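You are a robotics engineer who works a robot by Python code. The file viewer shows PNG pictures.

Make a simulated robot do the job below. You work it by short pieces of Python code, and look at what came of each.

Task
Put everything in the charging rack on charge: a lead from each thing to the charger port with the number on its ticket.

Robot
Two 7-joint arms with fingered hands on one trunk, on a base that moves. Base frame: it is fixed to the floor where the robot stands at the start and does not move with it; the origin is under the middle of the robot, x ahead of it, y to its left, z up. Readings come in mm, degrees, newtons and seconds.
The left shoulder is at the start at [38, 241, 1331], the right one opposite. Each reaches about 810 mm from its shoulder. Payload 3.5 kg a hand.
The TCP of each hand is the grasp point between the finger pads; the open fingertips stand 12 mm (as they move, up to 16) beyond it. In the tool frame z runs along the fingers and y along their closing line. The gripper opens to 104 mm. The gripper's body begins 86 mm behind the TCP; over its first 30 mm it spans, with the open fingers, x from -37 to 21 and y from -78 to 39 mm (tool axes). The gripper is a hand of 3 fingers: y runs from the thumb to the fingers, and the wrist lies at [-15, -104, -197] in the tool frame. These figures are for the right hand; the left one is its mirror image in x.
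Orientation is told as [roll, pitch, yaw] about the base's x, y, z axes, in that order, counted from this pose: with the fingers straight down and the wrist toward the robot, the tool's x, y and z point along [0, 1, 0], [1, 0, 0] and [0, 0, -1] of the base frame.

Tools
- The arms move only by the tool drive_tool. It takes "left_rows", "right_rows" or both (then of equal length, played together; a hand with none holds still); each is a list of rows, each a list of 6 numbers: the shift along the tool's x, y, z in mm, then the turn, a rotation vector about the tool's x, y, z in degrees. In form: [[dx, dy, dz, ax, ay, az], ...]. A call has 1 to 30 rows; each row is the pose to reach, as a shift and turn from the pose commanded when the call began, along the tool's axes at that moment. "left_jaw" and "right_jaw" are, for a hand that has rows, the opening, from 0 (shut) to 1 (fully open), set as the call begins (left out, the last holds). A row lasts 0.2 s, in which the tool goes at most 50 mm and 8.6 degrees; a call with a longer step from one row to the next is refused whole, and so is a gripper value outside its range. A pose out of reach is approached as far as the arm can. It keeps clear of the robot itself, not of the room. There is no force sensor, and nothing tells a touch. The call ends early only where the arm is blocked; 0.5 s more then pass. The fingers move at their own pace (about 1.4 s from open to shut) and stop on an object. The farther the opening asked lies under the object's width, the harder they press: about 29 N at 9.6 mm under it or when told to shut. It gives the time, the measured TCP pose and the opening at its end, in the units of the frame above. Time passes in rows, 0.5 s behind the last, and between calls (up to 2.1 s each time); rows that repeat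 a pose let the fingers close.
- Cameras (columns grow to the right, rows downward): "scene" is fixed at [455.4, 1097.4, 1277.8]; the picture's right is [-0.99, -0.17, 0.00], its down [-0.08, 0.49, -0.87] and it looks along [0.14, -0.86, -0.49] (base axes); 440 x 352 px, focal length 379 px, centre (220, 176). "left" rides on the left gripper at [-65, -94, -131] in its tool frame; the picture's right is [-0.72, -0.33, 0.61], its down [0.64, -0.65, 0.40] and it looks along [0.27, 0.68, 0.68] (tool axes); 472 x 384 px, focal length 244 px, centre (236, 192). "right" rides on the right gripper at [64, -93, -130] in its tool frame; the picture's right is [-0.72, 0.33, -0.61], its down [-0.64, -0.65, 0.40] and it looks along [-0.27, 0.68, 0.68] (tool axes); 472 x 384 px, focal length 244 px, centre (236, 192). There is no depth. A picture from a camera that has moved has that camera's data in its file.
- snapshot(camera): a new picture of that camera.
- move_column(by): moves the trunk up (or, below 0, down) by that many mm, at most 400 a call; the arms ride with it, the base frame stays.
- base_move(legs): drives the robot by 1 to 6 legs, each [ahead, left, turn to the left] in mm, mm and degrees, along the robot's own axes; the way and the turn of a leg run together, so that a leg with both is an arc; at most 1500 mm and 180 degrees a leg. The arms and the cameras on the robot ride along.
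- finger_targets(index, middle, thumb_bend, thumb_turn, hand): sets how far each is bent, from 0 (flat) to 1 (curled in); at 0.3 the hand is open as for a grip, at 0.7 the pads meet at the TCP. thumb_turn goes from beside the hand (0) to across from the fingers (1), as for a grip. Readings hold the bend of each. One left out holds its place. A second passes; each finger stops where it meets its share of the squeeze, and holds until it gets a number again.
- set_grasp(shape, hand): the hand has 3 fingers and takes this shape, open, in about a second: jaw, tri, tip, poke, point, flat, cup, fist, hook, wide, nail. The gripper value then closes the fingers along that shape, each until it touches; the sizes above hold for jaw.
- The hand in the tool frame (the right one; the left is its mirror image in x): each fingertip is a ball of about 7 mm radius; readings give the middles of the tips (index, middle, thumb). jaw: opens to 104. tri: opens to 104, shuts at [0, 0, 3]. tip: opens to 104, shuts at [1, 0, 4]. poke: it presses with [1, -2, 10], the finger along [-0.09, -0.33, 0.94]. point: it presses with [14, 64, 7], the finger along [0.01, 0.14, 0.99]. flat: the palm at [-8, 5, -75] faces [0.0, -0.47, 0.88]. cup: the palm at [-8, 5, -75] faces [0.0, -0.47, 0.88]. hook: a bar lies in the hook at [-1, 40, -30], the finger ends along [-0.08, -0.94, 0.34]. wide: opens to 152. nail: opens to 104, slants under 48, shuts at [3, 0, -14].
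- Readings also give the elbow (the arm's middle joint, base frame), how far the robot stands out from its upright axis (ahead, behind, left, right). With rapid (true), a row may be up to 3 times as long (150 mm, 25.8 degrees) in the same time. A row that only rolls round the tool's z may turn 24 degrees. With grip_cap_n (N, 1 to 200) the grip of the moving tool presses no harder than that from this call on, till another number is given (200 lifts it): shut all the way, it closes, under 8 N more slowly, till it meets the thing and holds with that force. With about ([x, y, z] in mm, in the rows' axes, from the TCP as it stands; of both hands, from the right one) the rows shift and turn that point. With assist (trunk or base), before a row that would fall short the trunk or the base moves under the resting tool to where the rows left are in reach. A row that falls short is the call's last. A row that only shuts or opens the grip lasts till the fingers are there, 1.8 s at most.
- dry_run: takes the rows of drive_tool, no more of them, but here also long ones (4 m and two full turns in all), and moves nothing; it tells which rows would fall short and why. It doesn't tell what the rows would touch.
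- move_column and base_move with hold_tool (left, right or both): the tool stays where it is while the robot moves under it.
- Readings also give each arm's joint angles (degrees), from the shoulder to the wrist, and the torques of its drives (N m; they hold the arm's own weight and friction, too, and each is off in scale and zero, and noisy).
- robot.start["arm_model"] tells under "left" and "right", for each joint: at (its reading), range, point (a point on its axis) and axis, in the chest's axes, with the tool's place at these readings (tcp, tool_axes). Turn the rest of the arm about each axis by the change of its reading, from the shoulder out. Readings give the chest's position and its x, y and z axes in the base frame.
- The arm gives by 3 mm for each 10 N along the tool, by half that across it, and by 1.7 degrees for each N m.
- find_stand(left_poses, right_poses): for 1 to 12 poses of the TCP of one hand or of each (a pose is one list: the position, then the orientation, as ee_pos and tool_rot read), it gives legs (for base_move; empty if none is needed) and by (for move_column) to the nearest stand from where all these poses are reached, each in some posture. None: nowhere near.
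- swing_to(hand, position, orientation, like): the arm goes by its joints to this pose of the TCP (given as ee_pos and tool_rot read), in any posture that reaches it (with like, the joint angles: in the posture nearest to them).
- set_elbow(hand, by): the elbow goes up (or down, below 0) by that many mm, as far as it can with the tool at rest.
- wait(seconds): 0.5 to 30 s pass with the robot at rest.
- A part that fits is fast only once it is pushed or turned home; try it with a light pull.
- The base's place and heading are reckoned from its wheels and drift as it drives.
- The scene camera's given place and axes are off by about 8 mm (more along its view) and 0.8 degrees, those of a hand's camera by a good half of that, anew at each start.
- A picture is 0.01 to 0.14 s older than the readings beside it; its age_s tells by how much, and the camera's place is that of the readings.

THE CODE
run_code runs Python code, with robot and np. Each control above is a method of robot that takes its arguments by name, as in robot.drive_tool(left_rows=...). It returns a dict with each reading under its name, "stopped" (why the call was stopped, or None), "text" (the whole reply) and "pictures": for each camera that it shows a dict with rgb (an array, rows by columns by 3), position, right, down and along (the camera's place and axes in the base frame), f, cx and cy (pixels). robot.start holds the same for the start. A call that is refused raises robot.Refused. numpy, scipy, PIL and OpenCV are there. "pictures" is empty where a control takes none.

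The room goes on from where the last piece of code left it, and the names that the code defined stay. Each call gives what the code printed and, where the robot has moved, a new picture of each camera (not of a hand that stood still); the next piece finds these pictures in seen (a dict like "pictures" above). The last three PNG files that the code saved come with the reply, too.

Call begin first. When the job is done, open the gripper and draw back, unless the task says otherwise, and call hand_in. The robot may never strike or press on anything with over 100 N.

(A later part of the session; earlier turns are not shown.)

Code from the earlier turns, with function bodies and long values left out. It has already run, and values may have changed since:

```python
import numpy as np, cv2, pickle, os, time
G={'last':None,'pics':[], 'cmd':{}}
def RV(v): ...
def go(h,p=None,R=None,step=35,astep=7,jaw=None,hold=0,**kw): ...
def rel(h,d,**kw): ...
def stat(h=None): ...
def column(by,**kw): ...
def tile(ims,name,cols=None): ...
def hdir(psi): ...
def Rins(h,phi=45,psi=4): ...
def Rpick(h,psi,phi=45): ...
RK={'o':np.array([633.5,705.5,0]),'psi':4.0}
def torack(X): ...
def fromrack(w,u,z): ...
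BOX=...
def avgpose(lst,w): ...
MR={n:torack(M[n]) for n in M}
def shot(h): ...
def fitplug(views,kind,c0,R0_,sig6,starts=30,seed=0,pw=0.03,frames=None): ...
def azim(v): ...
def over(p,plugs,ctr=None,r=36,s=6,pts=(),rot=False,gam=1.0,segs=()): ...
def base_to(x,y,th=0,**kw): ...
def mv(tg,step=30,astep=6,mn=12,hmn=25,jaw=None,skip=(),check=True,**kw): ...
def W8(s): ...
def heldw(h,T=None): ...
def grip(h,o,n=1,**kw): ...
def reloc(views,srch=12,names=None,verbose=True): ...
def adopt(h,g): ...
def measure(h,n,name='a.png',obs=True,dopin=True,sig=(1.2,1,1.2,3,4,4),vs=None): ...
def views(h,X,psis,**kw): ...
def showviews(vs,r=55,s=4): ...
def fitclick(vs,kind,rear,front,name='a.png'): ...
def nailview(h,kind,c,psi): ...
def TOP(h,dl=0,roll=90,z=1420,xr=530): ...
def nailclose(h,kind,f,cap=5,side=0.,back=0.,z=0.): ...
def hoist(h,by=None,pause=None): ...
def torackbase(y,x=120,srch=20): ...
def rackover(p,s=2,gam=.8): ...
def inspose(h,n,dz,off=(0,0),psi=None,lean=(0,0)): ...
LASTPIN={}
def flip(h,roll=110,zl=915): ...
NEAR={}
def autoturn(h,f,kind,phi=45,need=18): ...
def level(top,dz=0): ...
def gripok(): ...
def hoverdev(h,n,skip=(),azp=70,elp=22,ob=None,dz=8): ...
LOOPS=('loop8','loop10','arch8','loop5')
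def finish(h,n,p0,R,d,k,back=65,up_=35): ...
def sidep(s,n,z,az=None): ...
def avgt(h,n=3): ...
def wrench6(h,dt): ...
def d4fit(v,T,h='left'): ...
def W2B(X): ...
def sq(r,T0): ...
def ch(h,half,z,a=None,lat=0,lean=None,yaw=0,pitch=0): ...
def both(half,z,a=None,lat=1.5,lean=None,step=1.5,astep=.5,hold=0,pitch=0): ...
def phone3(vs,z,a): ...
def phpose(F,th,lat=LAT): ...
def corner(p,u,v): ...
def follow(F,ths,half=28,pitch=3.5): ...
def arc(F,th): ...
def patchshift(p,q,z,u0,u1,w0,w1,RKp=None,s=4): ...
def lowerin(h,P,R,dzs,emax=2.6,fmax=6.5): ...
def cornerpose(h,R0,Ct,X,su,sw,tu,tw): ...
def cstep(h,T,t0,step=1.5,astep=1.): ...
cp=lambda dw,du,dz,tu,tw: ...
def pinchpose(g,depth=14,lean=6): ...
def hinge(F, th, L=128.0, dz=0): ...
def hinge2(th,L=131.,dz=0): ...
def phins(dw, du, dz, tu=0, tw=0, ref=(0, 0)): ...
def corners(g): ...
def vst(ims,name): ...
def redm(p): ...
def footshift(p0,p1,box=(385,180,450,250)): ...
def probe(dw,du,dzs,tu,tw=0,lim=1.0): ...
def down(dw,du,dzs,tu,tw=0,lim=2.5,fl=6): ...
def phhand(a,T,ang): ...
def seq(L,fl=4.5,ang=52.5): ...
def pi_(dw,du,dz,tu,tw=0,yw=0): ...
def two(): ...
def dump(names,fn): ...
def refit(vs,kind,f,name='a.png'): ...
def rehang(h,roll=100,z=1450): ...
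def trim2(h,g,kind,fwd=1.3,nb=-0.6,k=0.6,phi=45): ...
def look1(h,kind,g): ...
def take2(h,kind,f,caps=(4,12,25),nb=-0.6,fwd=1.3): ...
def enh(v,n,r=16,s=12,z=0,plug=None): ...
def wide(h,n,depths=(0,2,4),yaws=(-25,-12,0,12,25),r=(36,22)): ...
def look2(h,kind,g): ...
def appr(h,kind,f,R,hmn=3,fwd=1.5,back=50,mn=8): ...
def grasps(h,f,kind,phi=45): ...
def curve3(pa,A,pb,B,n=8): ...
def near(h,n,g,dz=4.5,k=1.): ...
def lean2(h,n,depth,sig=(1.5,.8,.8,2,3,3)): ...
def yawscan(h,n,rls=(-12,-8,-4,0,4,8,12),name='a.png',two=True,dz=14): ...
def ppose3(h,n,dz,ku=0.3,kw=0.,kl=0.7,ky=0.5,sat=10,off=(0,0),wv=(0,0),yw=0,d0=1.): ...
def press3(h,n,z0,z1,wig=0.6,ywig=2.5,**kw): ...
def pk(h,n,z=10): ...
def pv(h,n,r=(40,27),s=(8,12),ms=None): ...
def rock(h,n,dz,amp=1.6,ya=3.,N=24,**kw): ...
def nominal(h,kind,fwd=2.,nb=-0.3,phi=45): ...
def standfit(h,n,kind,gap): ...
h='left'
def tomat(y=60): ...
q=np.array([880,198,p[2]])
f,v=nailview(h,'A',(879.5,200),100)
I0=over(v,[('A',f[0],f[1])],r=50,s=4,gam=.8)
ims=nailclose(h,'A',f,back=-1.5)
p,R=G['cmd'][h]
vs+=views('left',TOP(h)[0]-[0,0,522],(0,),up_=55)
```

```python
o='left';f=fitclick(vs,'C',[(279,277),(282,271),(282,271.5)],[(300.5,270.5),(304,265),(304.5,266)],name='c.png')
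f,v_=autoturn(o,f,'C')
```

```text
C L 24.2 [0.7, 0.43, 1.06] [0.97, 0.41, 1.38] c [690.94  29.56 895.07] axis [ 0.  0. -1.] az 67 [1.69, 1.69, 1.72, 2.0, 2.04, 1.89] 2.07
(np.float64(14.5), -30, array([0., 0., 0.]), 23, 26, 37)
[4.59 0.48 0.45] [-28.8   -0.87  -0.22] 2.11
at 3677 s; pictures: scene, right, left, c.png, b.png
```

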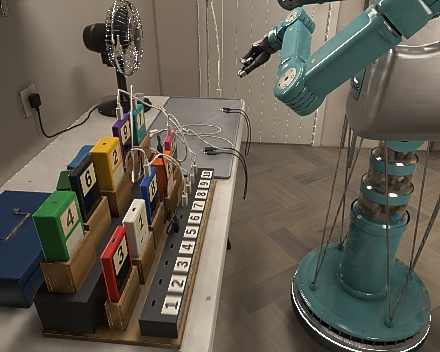

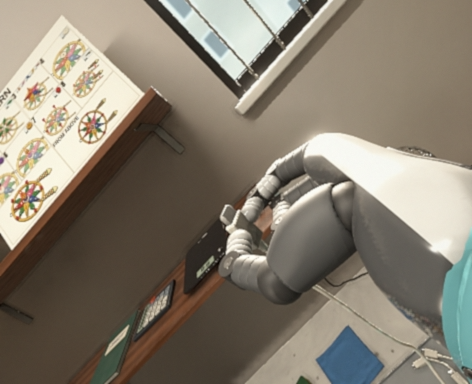

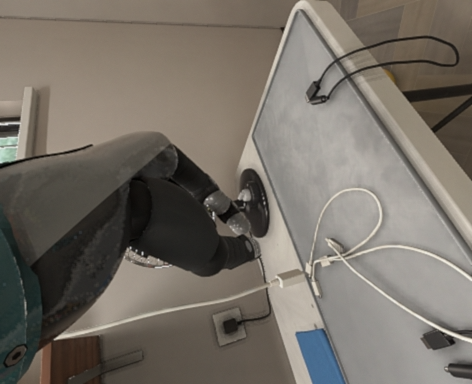

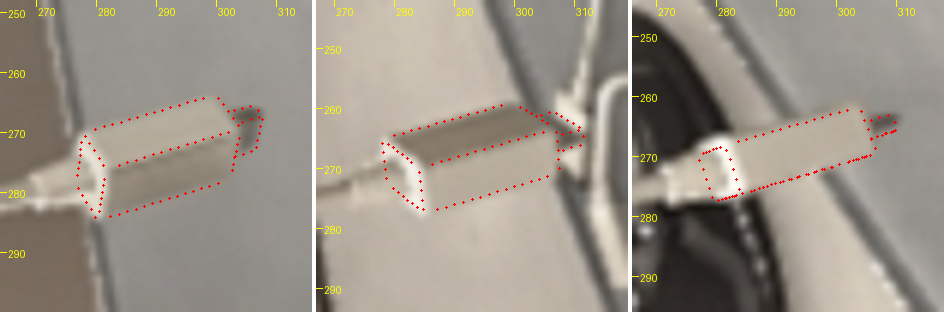

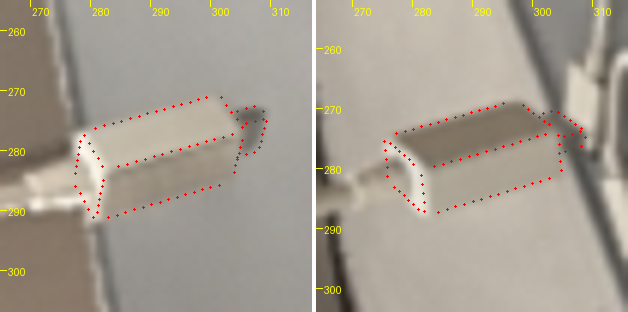

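```python
f,v_=autoturn(o,f,'C');n_=f[1][:,2]*np.sign(f[1][0,2]);print(azim(n_));L=grasps('left',f,'C')
```

```text
(np.float64(13.75), 45, array([0., 0., 0.]), 18, 40, -69)
[-5.2  -3.58 -1.18] [-16.83   1.66   1.32] 1.79
-52.355608131098805
1 [  46.   -1. -142.] z [ 0.43 -0.57 -0.7 ] ik 0.1 37 clr (110.1, 'front', 9) hh 352
-1 [44.  1. 38.] z [-0.43  0.55 -0.72] ik 78.4 3 clr (133.2, 'table', 11) hh 256
at 3695 s; pictures: scene, right, left, b.png
```

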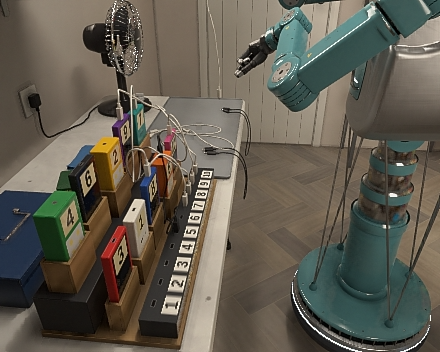

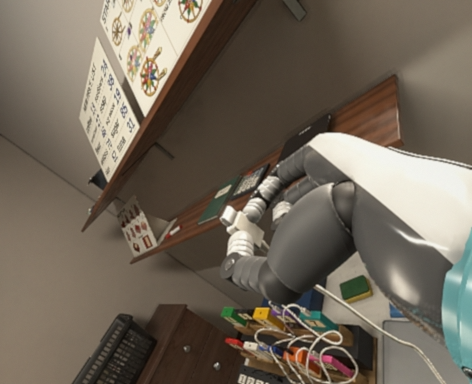

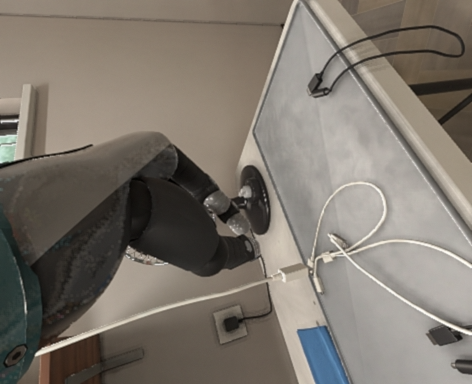

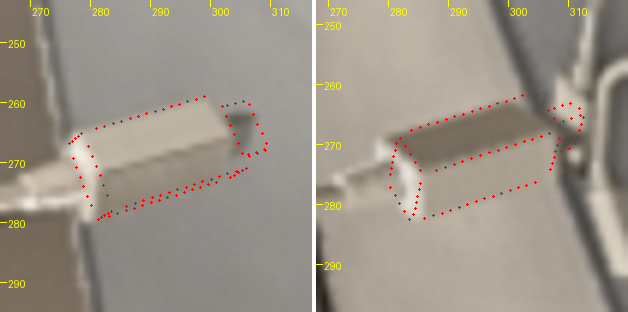

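```python
vs=v_+views('left',f[0],(0,),up_=55);f=refit(vs,'C',f);L=grasps('left',f,'C');stat('right')
```

```text
C c [690.8   29.82 895.76] axis [ 0.03  0.02 -1.  ] az 66 [1.69, 1.69, 1.83, 1.65, 1.65, 1.67] 1.85
1 [ 43.   1. 156.] z [-0.27 -0.63 -0.73] ik 78.9 3 clr (134.5, 'table', 11) hh 318
-1 [ 47.  -1. -24.] z [ 0.31  0.66 -0.69] ik 0.0 9 clr (135.1, 'table', 11) hh 293
right [ 689.2   38.2 1420.7] [89.6  0.2 14.8] open 9.7 err [0.02 0.13 0.02] [-0.13 -0.02 -0.27] q [ 80.  13. -14.  88.  82. -70.  75.]
at 3698 s; pictures: scene, left, a.png
```

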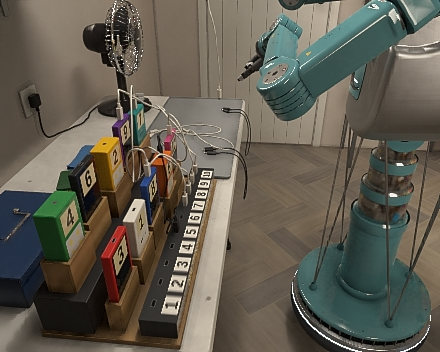

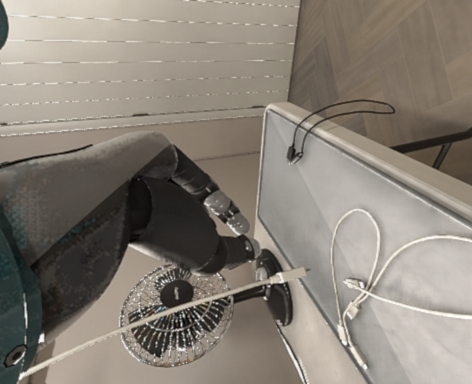

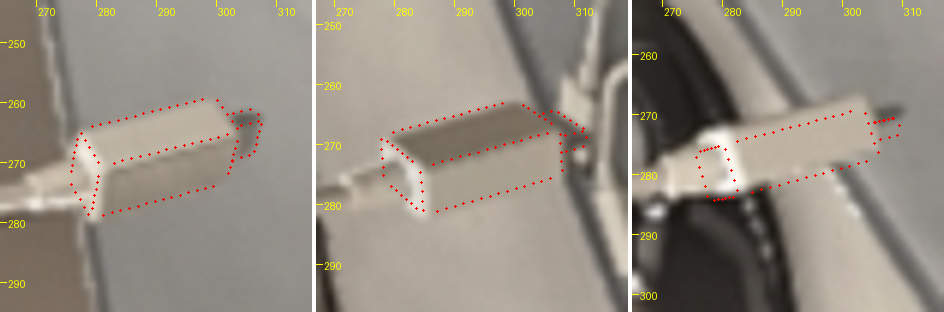

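```python
b=G['last']['robot x, y, heading'];base_to(b[0],b[1]-110,hold_tool='both');W8(5)
vs=views('left',f[0],(20,55),up_=55);f=fitplug(vs,'C',f[0],f[1],[3,3,3,8,4,4],60,pw=0.01);f=refit(vs,'C',f);L=grasps('left',f,'C')
```

```text
C c [691.97  25.9  893.47] axis [ 0.    0.02 -1.  ] az 66 [2.39, 2.27, 1.95, 2.05, 1.99, 2.27] 2.39
1 [ 44.  -0. 156.] z [-0.29 -0.63 -0.72] ik 72.7 3 clr (132.5, 'table', 11) hh 323
-1 [ 46.   0. -24.] z [ 0.29  0.66 -0.69] ik 0.2 18 clr (132.5, 'table', 11) hh 290
at 3712 s; pictures: scene, left, a.png
```

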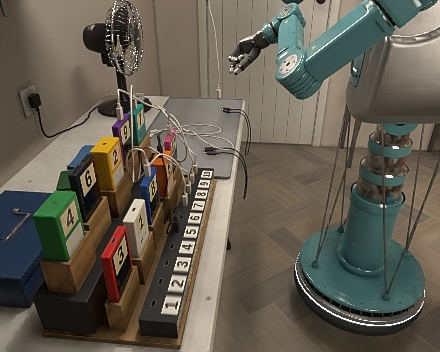

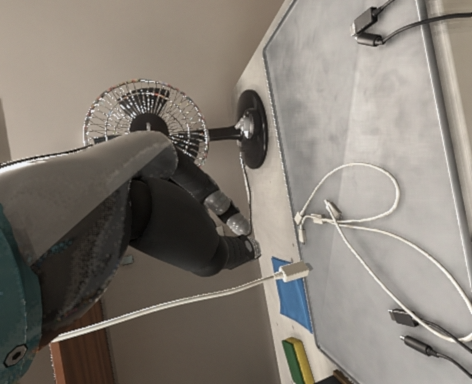

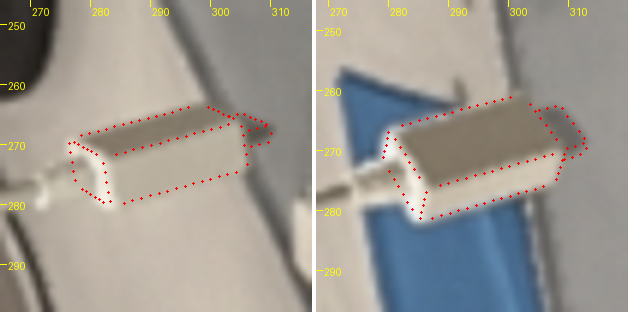

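```python
NEAR['left']=L[1];take2('left','C',f,nb=-0.3,fwd=1.5)
```

```text
pred {'fwd': 2.7, 'y': 0.4, 'n': -0.1, 'phi': 45.0, 'skew': -0.0, 'roll': -0.1} 
seen {'fwd': 2.1, 'y': -1.1, 'n': 1.6, 'phi': 43.8, 'skew': 1.0, 'roll': 1.7} 2.39
seen {'fwd': 2.1, 'y': 0.0, 'n': -0.5, 'phi': 44.2, 'skew': -0.1, 'roll': 0.3} 2.29
left {'fwd': 1.4, 'y': 0.6, 'n': -2.5, 'phi': 46.5, 'skew': -2.7, 'roll': -0.7} 1.59
8.3 [[-1.5, 11.7, 4.8], [8.4, -3.8, -58.1], [-1.3, -10.1, 2.6]]
at 3723 s; pictures: scene, left, a.png
```

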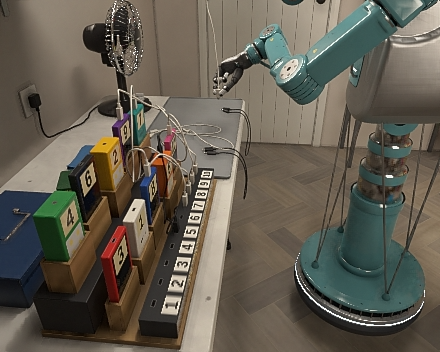

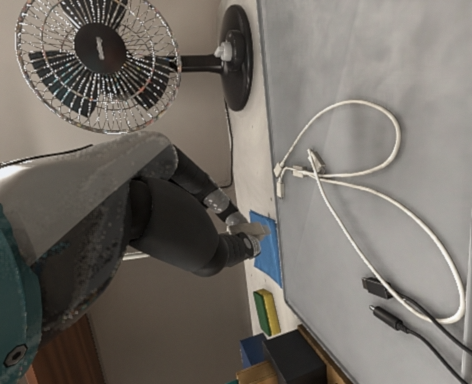

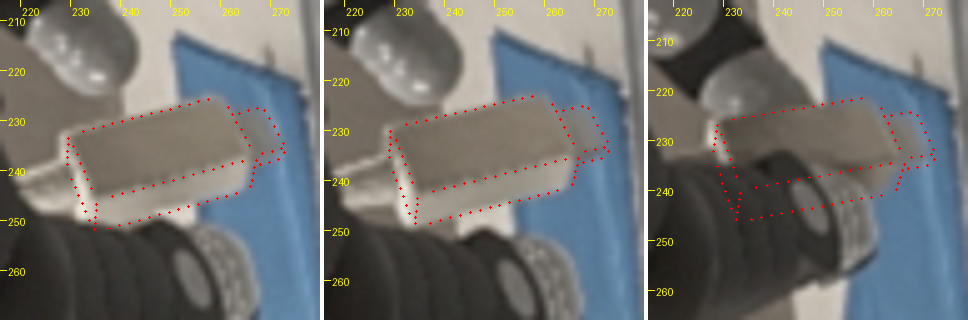

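```python
p,R=G['cmd']['left'];mv({'left':(p+[0,0,25],Rins('left',45,15))},step=10)
b=G['last']['robot x, y, heading'];base_to(b[0],b[1]+110,hold_tool='both')
vs=flip('left');vs+=views('right',TOP('left')[0]-[0,0,520],(0,),up_=55);showviews(vs,r=50,s=5)
```

```text
left C [-3.5  0.9  2.3] [-0.67 -0.05  0.74] 2.57 [[-0.9, 11.0, 3.8], [-1.3, -10.1, 2.6]]
at 3764 s; pictures: scene, right, left, b.png, a.png
```

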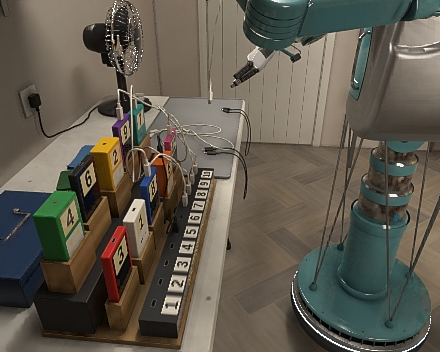

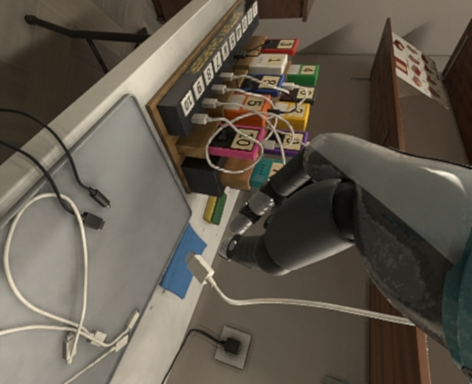

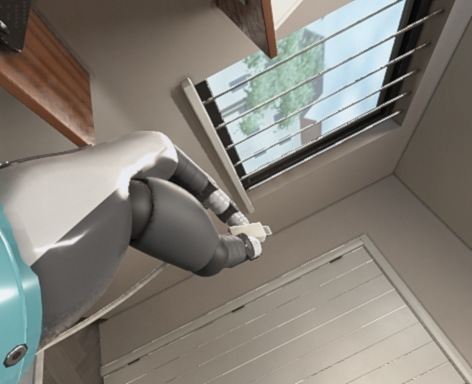

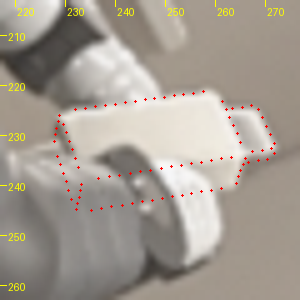

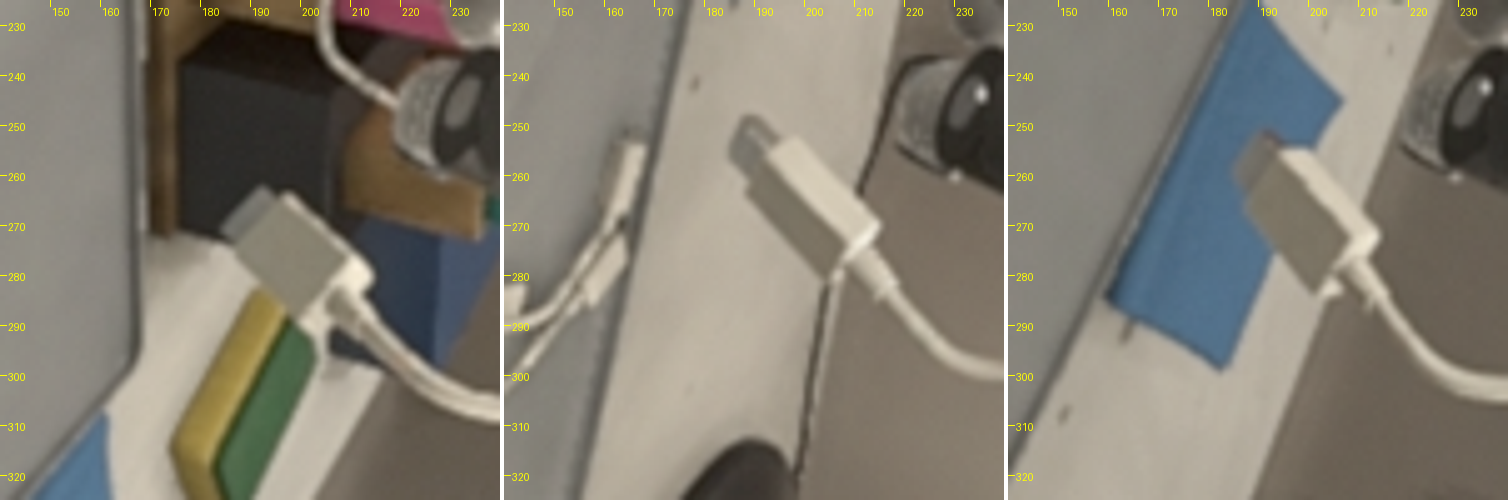

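```python
o='right';f=fitclick(vs,'A',[(206.5,283),(209,275),(207.5,277.5)],[(192.5,269),(193.5,257.5),(193.5,259.5)],name='c.png');L=grasps('right',f,'A')
```

```text
A L 24.3 [0.14, 0.21, 0.34] [1.04, 1.42, 0.72] c [695.61 107.52 910.27] axis [-0.09  0.5  -0.86] az 45 [2.1, 2.06, 2.07, 2.58, 2.82, 2.73] 2.86
1 [-65. -24. 143.] z [ 0.41  0.82 -0.39] ik 0.0 13 clr (96.3, 'table', 9) hh 366
-1 [-25.  24. -37.] z [-0.54 -0.12 -0.83] ik 27.2 3 clr (107.0, 'back', 9) hh 159
at 3764 s; pictures: c.png
```

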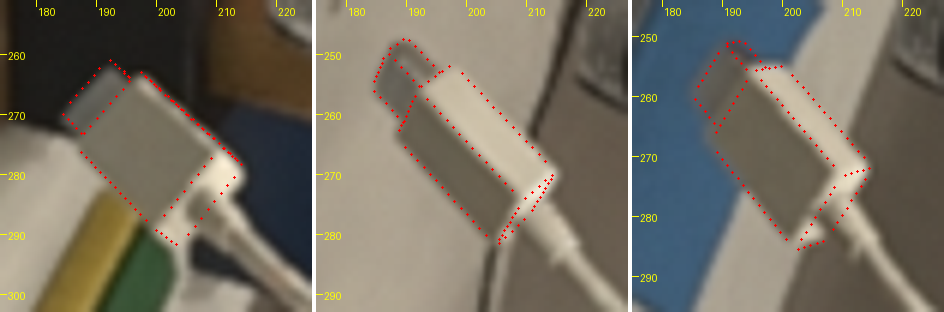

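```python
NEAR['right']=L[0];take2('right','A',f,nb=-0.2,fwd=1.8)
```

```text
pred {'fwd': 1.6, 'y': -0.5, 'n': -0.2, 'phi': 44.9, 'skew': 0.1, 'roll': 0.0} 
seen {'fwd': 2.4, 'y': -0.9, 'n': 0.0, 'phi': 45.4, 'skew': -1.1, 'roll': 3.3} 2.33
seen {'fwd': 1.2, 'y': -1.1, 'n': 0.0, 'phi': 45.7, 'skew': 0.5, 'roll': 1.3} 2.51
right {'fwd': 2.7, 'y': -0.2, 'n': 0.2, 'phi': 47.2, 'skew': -1.9, 'roll': 2.1} 2.21
6.9 [[1.0, 10.4, 4.0], [-8.6, -2.2, -57.8], [0.0, -12.7, 2.9]]
at 3777 s; pictures: scene, right, a.png
```

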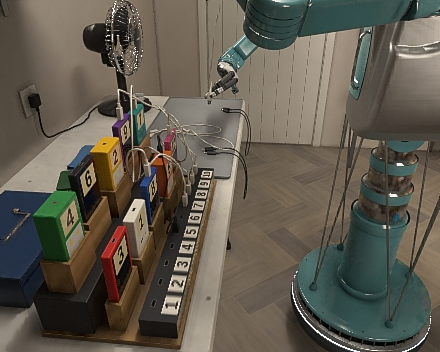

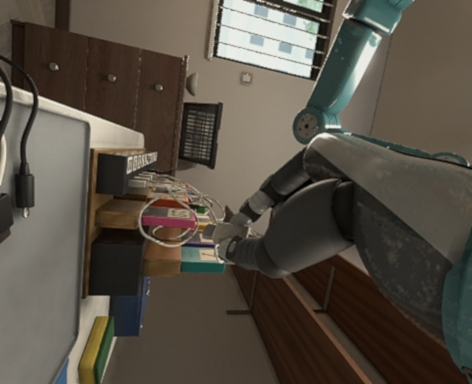

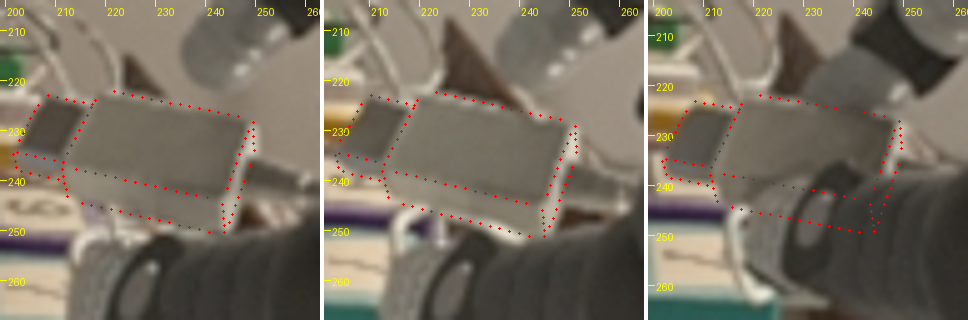

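```python
level('left');column(60);gripok()
vs=torackbase(630,160,25);gripok()
tile([rackover(v) for v in vs],'a.png',2)
```

```text
left [-0.8, 10.8, 3.5] [0.3, -9.8, 2.7]
right [1.0, 10.4, 4.0] [1.0, -13.4, 3.4]
reloc n 13 shift [ 0.26  3.03  1.03 -0.29] err med/max 0.42 0.72
reloc n 12 shift [ 0.06 -0.   -0.02 -0.04] err med/max 0.41 0.77
{'o': array([592.43, 756.44,  -0.27]), 'psi': np.float64(10.345220000144275)}
left [-1.3, 10.9, 2.9] [-0.7, -9.9, 2.8]
right [1.0, 10.4, 4.0] [1.0, -13.4, 3.4]
at 3796 s; pictures: scene, right, left, a.png
```

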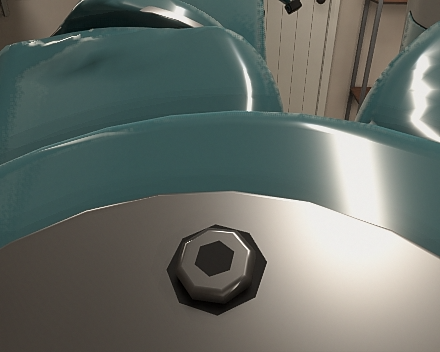

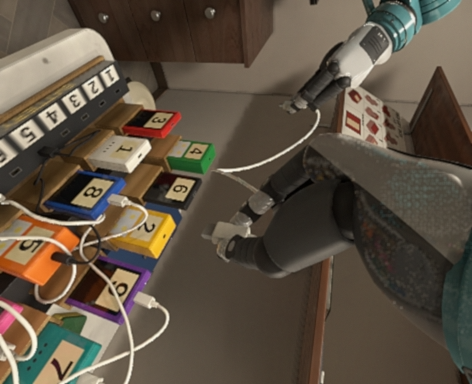

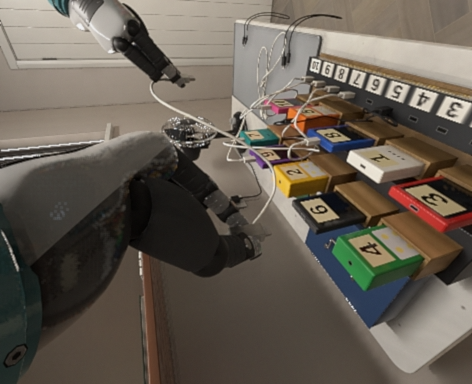

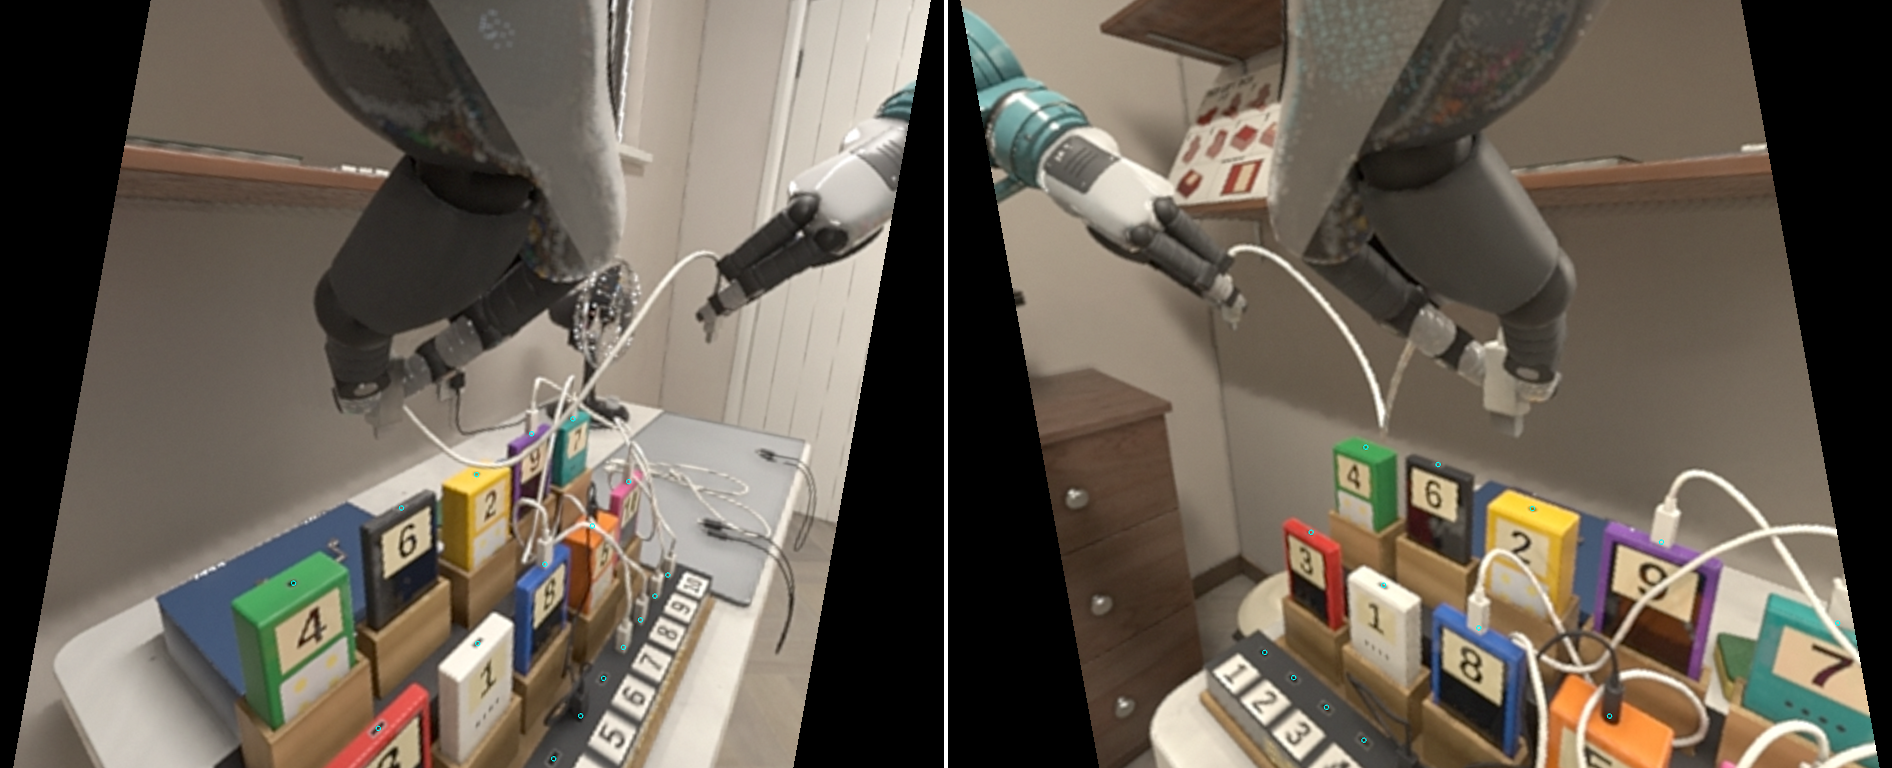

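```python
h='left';o='right';n='d6';LASTPIN.clear();w=hdir(RK['psi']);uu=-hdir(RK['psi']+90)
g,vs=hoverdev(h,n,skip=('arch8',));adopt(h,g);mv({h:inspose(h,n,6)},step=2,check=False);W8(.5);g=yawscan(h,n,rls=(-10,-5,0,5,10));gripok()
```

```text
obs [ 814.32  559.07 1040.44] el,az,D,clr,hh,los,phi,dps [31, 71, 270, 49, 55, 7, 60, 0]
apart 140.0
d6 tip(w,u,z) [ 1.18 -0.9   7.52] pred [-0.4 -0.3  8.3] lean(w,u) 1.8 0.3 yaw 1.1 sc 1.97 pins [[0.0, 0.5, -0.3], [0.4, -0.2, -0.2]]
{'fwd': 1.8, 'y': 0.3, 'n': -1.9, 'phi': 49.8, 'skew': -2.6, 'roll': -0.8}
-10 [ 0.9 -0.1  6.9] lean 0.4 -1.3 yaw 9.9 2.09
-5 [ 0.8 -0.   6.9] lean 0.3 -0.7 yaw 5.0 2.15
0 [0.8 0.2 6.9] lean 0.7 -0.1 yaw 0.0 2.09
5 [0.4 0.2 7. ] lean 0.9 -0.4 yaw -4.9 2.08
10 [ 0.3 -0.3  7.2] lean 0.8 -0.1 yaw -9.9 1.92
=> tip [0.8 0.  6.9] yaw 3.9 [[-1.3, 10.9, 2.9], [-0.7, -9.9, 2.8]] [[0.1, 0.2, 0.0], [0.5, -0.3, -0.3]]
left [-1.3, 10.9, 2.9] [-0.7, -9.9, 2.8]
right [1.0, 10.4, 4.0] [0.2, -13.1, 3.2]
at 3804 s; pictures: scene, right, left, a.png
```

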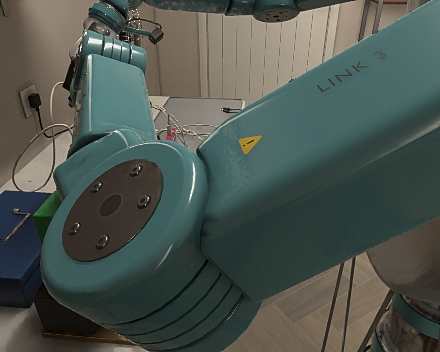

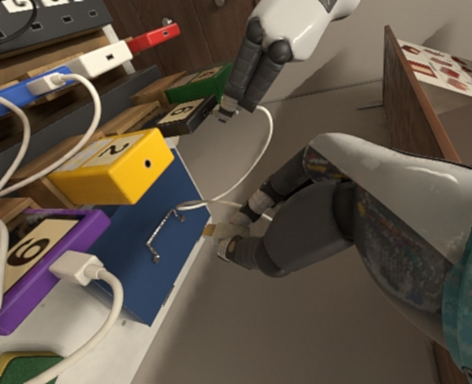

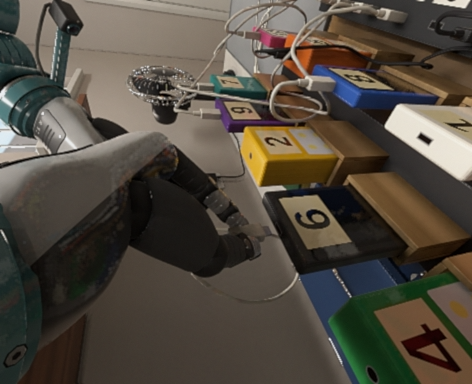

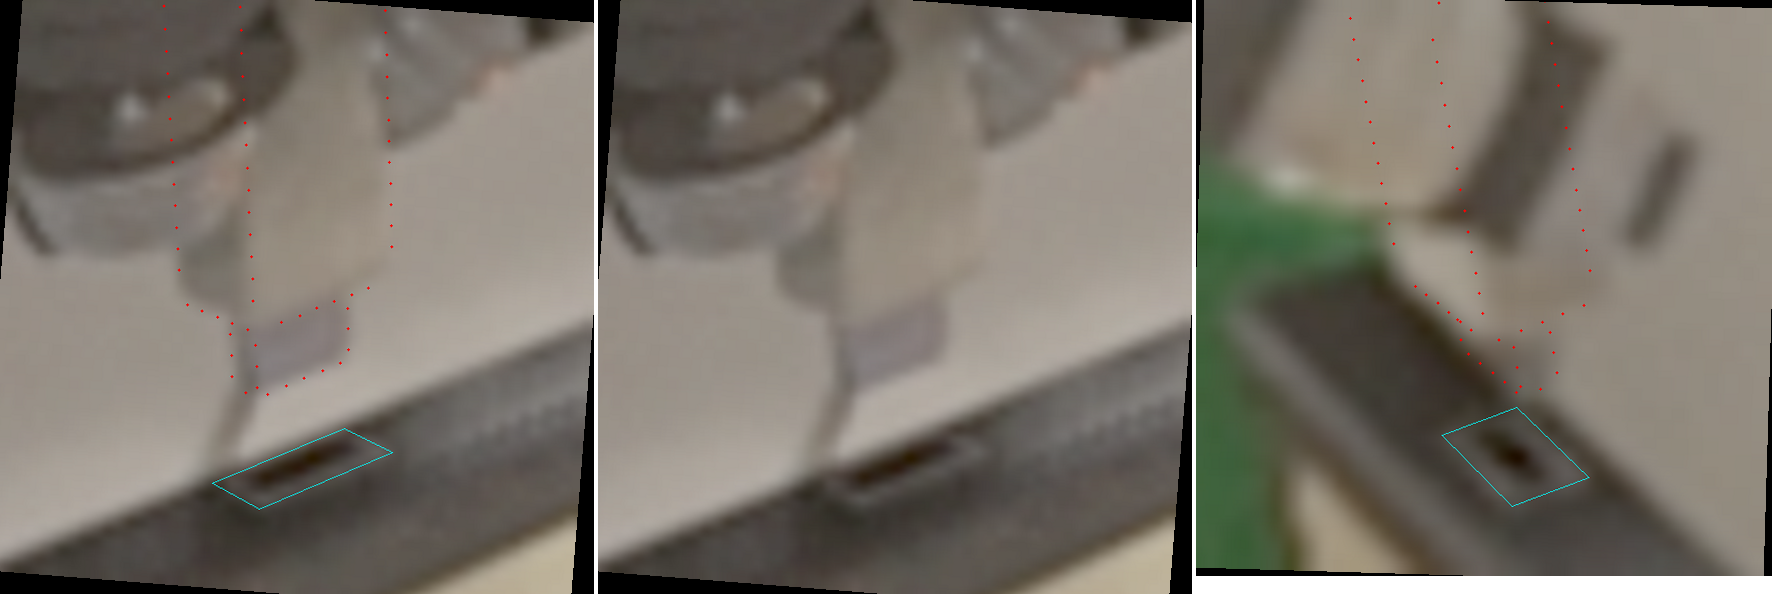

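```python
adopt(h,(g[0],g[1]@RV([1.5,0,0])));mv({h:inspose(h,n,3.5)},step=2,check=False);W8(.5)
g,vs=measure(h,n,sig=(.6,.6,.6,0.8,1.5,1.5),name='b.png');e=torack(g[0]+g[1][:,0]*18.55)-MR[n]
adopt(h,avgpose([(g[0],g[1]),heldw(h)[1:]],[.75,.25]))
if np.hypot(e[0],e[1])<1.0:
    kw_=dict(ku=0.22,kl=0.55,ky=0.3,sat=9,d0=2.)
    press3(h,n,1.5,-5.5,ywig=2.5,wig=0.7,**kw_);vs=pv(h,n,r=(36,24),s=(9,13))
```

```text
d6 tip(w,u,z) [-0.45  0.36  2.63] pred [-0.1  0.2  3.3] lean(w,u) 0.8 -0.6 yaw 0.1 sc 2.03 pins [[-0.3, 0.0, -0.4], [0.6, -0.3, -0.3]]
dz -5.5 err [-0.4  0.2  2.9] F [ 0. -1.  6.] [[-0.8, 10.9, 3.7], [-0.1, -10.3, 1.9]]
at 3810 s; pictures: scene, left, b.png, a.png
```

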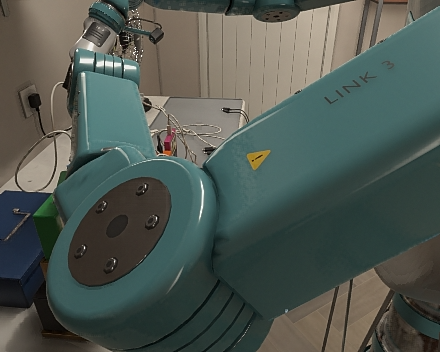

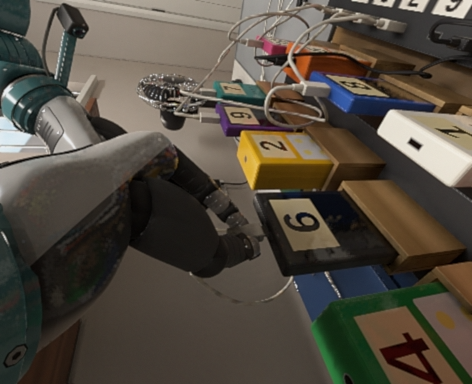

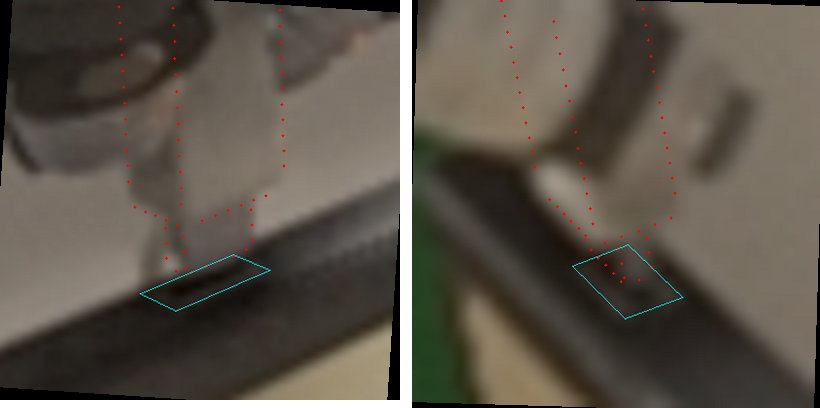

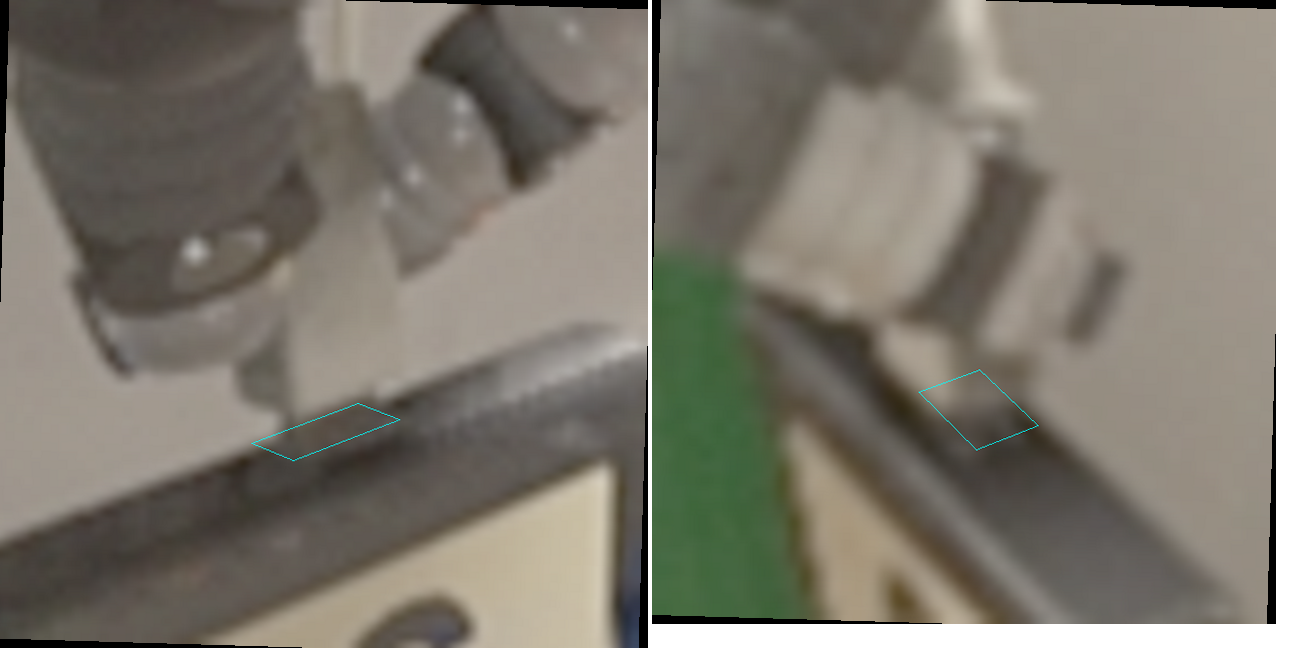

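```python
kw_.update(ku=0.18,kl=0.45);press3(h,n,-5.5,-9.5,ywig=1.5,wig=0.8,**kw_);press3(h,n,-9.5,-13,ywig=1.5,wig=0.8,**kw_);vs=pv(h,n,r=(36,24),s=(9,13))
```

```text
dz -9.5 err [-1.5  0.2  3.5] F [ 2. -2.  6.] [[-0.8, 10.9, 3.7], [-1.2, -9.4, 1.2]]
dz -13 err [-0.7 -0.5  7.4] F [ 1. -2. 10.] [[-0.8, 10.9, 3.7], [0.3, -10.0, 1.6]]
at 3815 s; pictures: scene, left, a.png
```

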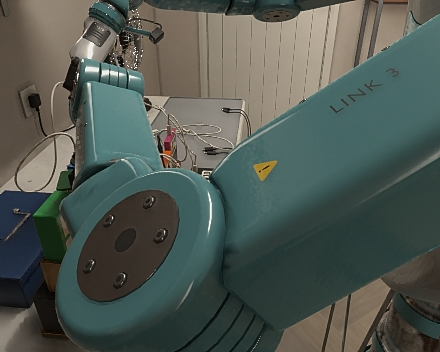

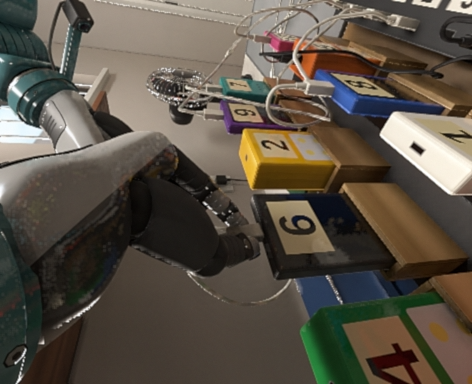

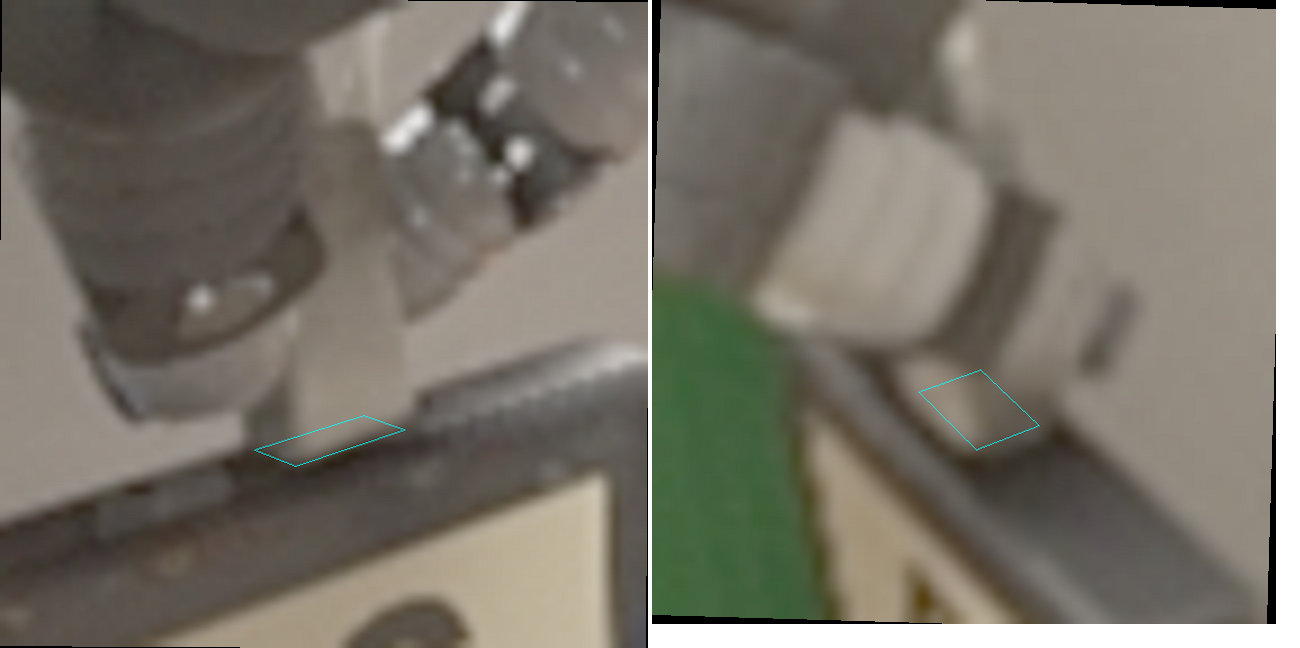

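```python
press3(h,n,-13,-15,ywig=1,wig=0.6,**kw_)
p0,Rc=G['cmd'][h];ims=finish(h,n,p0,Rc,-7,'C',back=55,up_=45);BOX['d6plug']=([126,104,975],[136,118,1020]);tile(ims,'a.png',2);gripok()
open('/workdir/notes.txt','a').write('d6 plug home t=3825.\n');print(torack(G['cmd'][o][0]))
```

```text
dz -15 err [-1.7 -0.9  7.9] F [ 1. -2. 13.] [[-0.8, 10.9, 3.7], [0.3, -10.0, 1.6]]
unloaded [-1.5 -0.7  2.9]
d6 seat offset (w,u,z) [-1.1  0.2  1.6] 3.05
right [1.0, 10.4, 4.0] [-0.1, -12.4, 3.1]
[ 181.99  234.43 1040.83]
at 3823 s; pictures: scene, left, a.png
```

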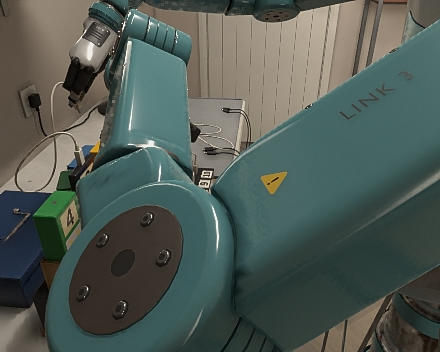

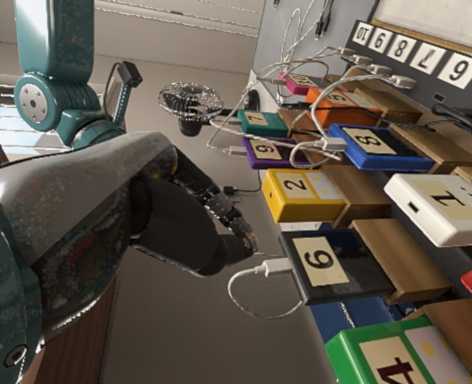

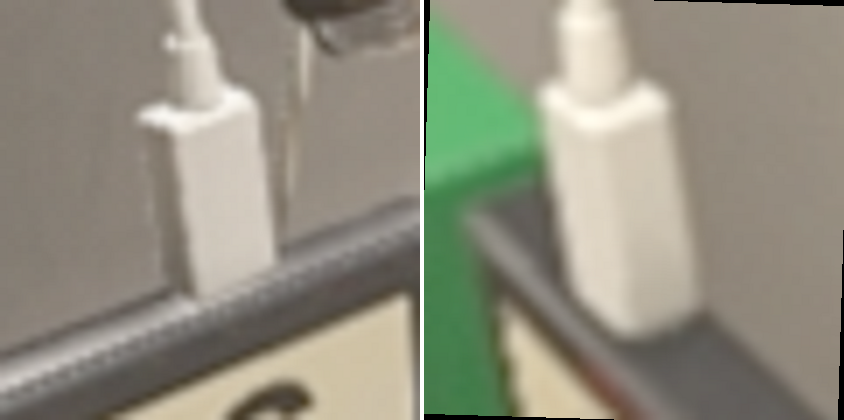

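```python
h='right';o='left';n='p6';Rr_=Rins('right',50,RK['psi']);Rl=Rins('left',45,RK['psi']-20)
mv({o:[(fromrack(20,80,1050),None),(fromrack(-50,70,1010),Rl)]},step=16,skip=LOOPS)
mv({h:[(fromrack(175,250,1050),None),(fromrack(110,255,1050),Rr_),(fromrack(20,255,1030),Rr_),(fromrack(-40,250,980),Rins('right',45,RK['psi']))]},step=10,skip=LOOPS)
gripok();base_to(105,530,hold_tool='both');vs=[shot('left'),shot('right')];reloc(vs,12)
tile([rackover(v) for v in vs],'a.png',2)
```

```text
right [1.0, 10.4, 4.0] [-0.1, -12.4, 3.1]
reloc n 12 shift [-1.09 -0.47 -0.02  0.93] err med/max 0.18 0.61
reloc n 12 shift [-0. -0.  0.  0.] err med/max 0.18 0.61
at 3834 s; pictures: scene, right, left, a.png
```

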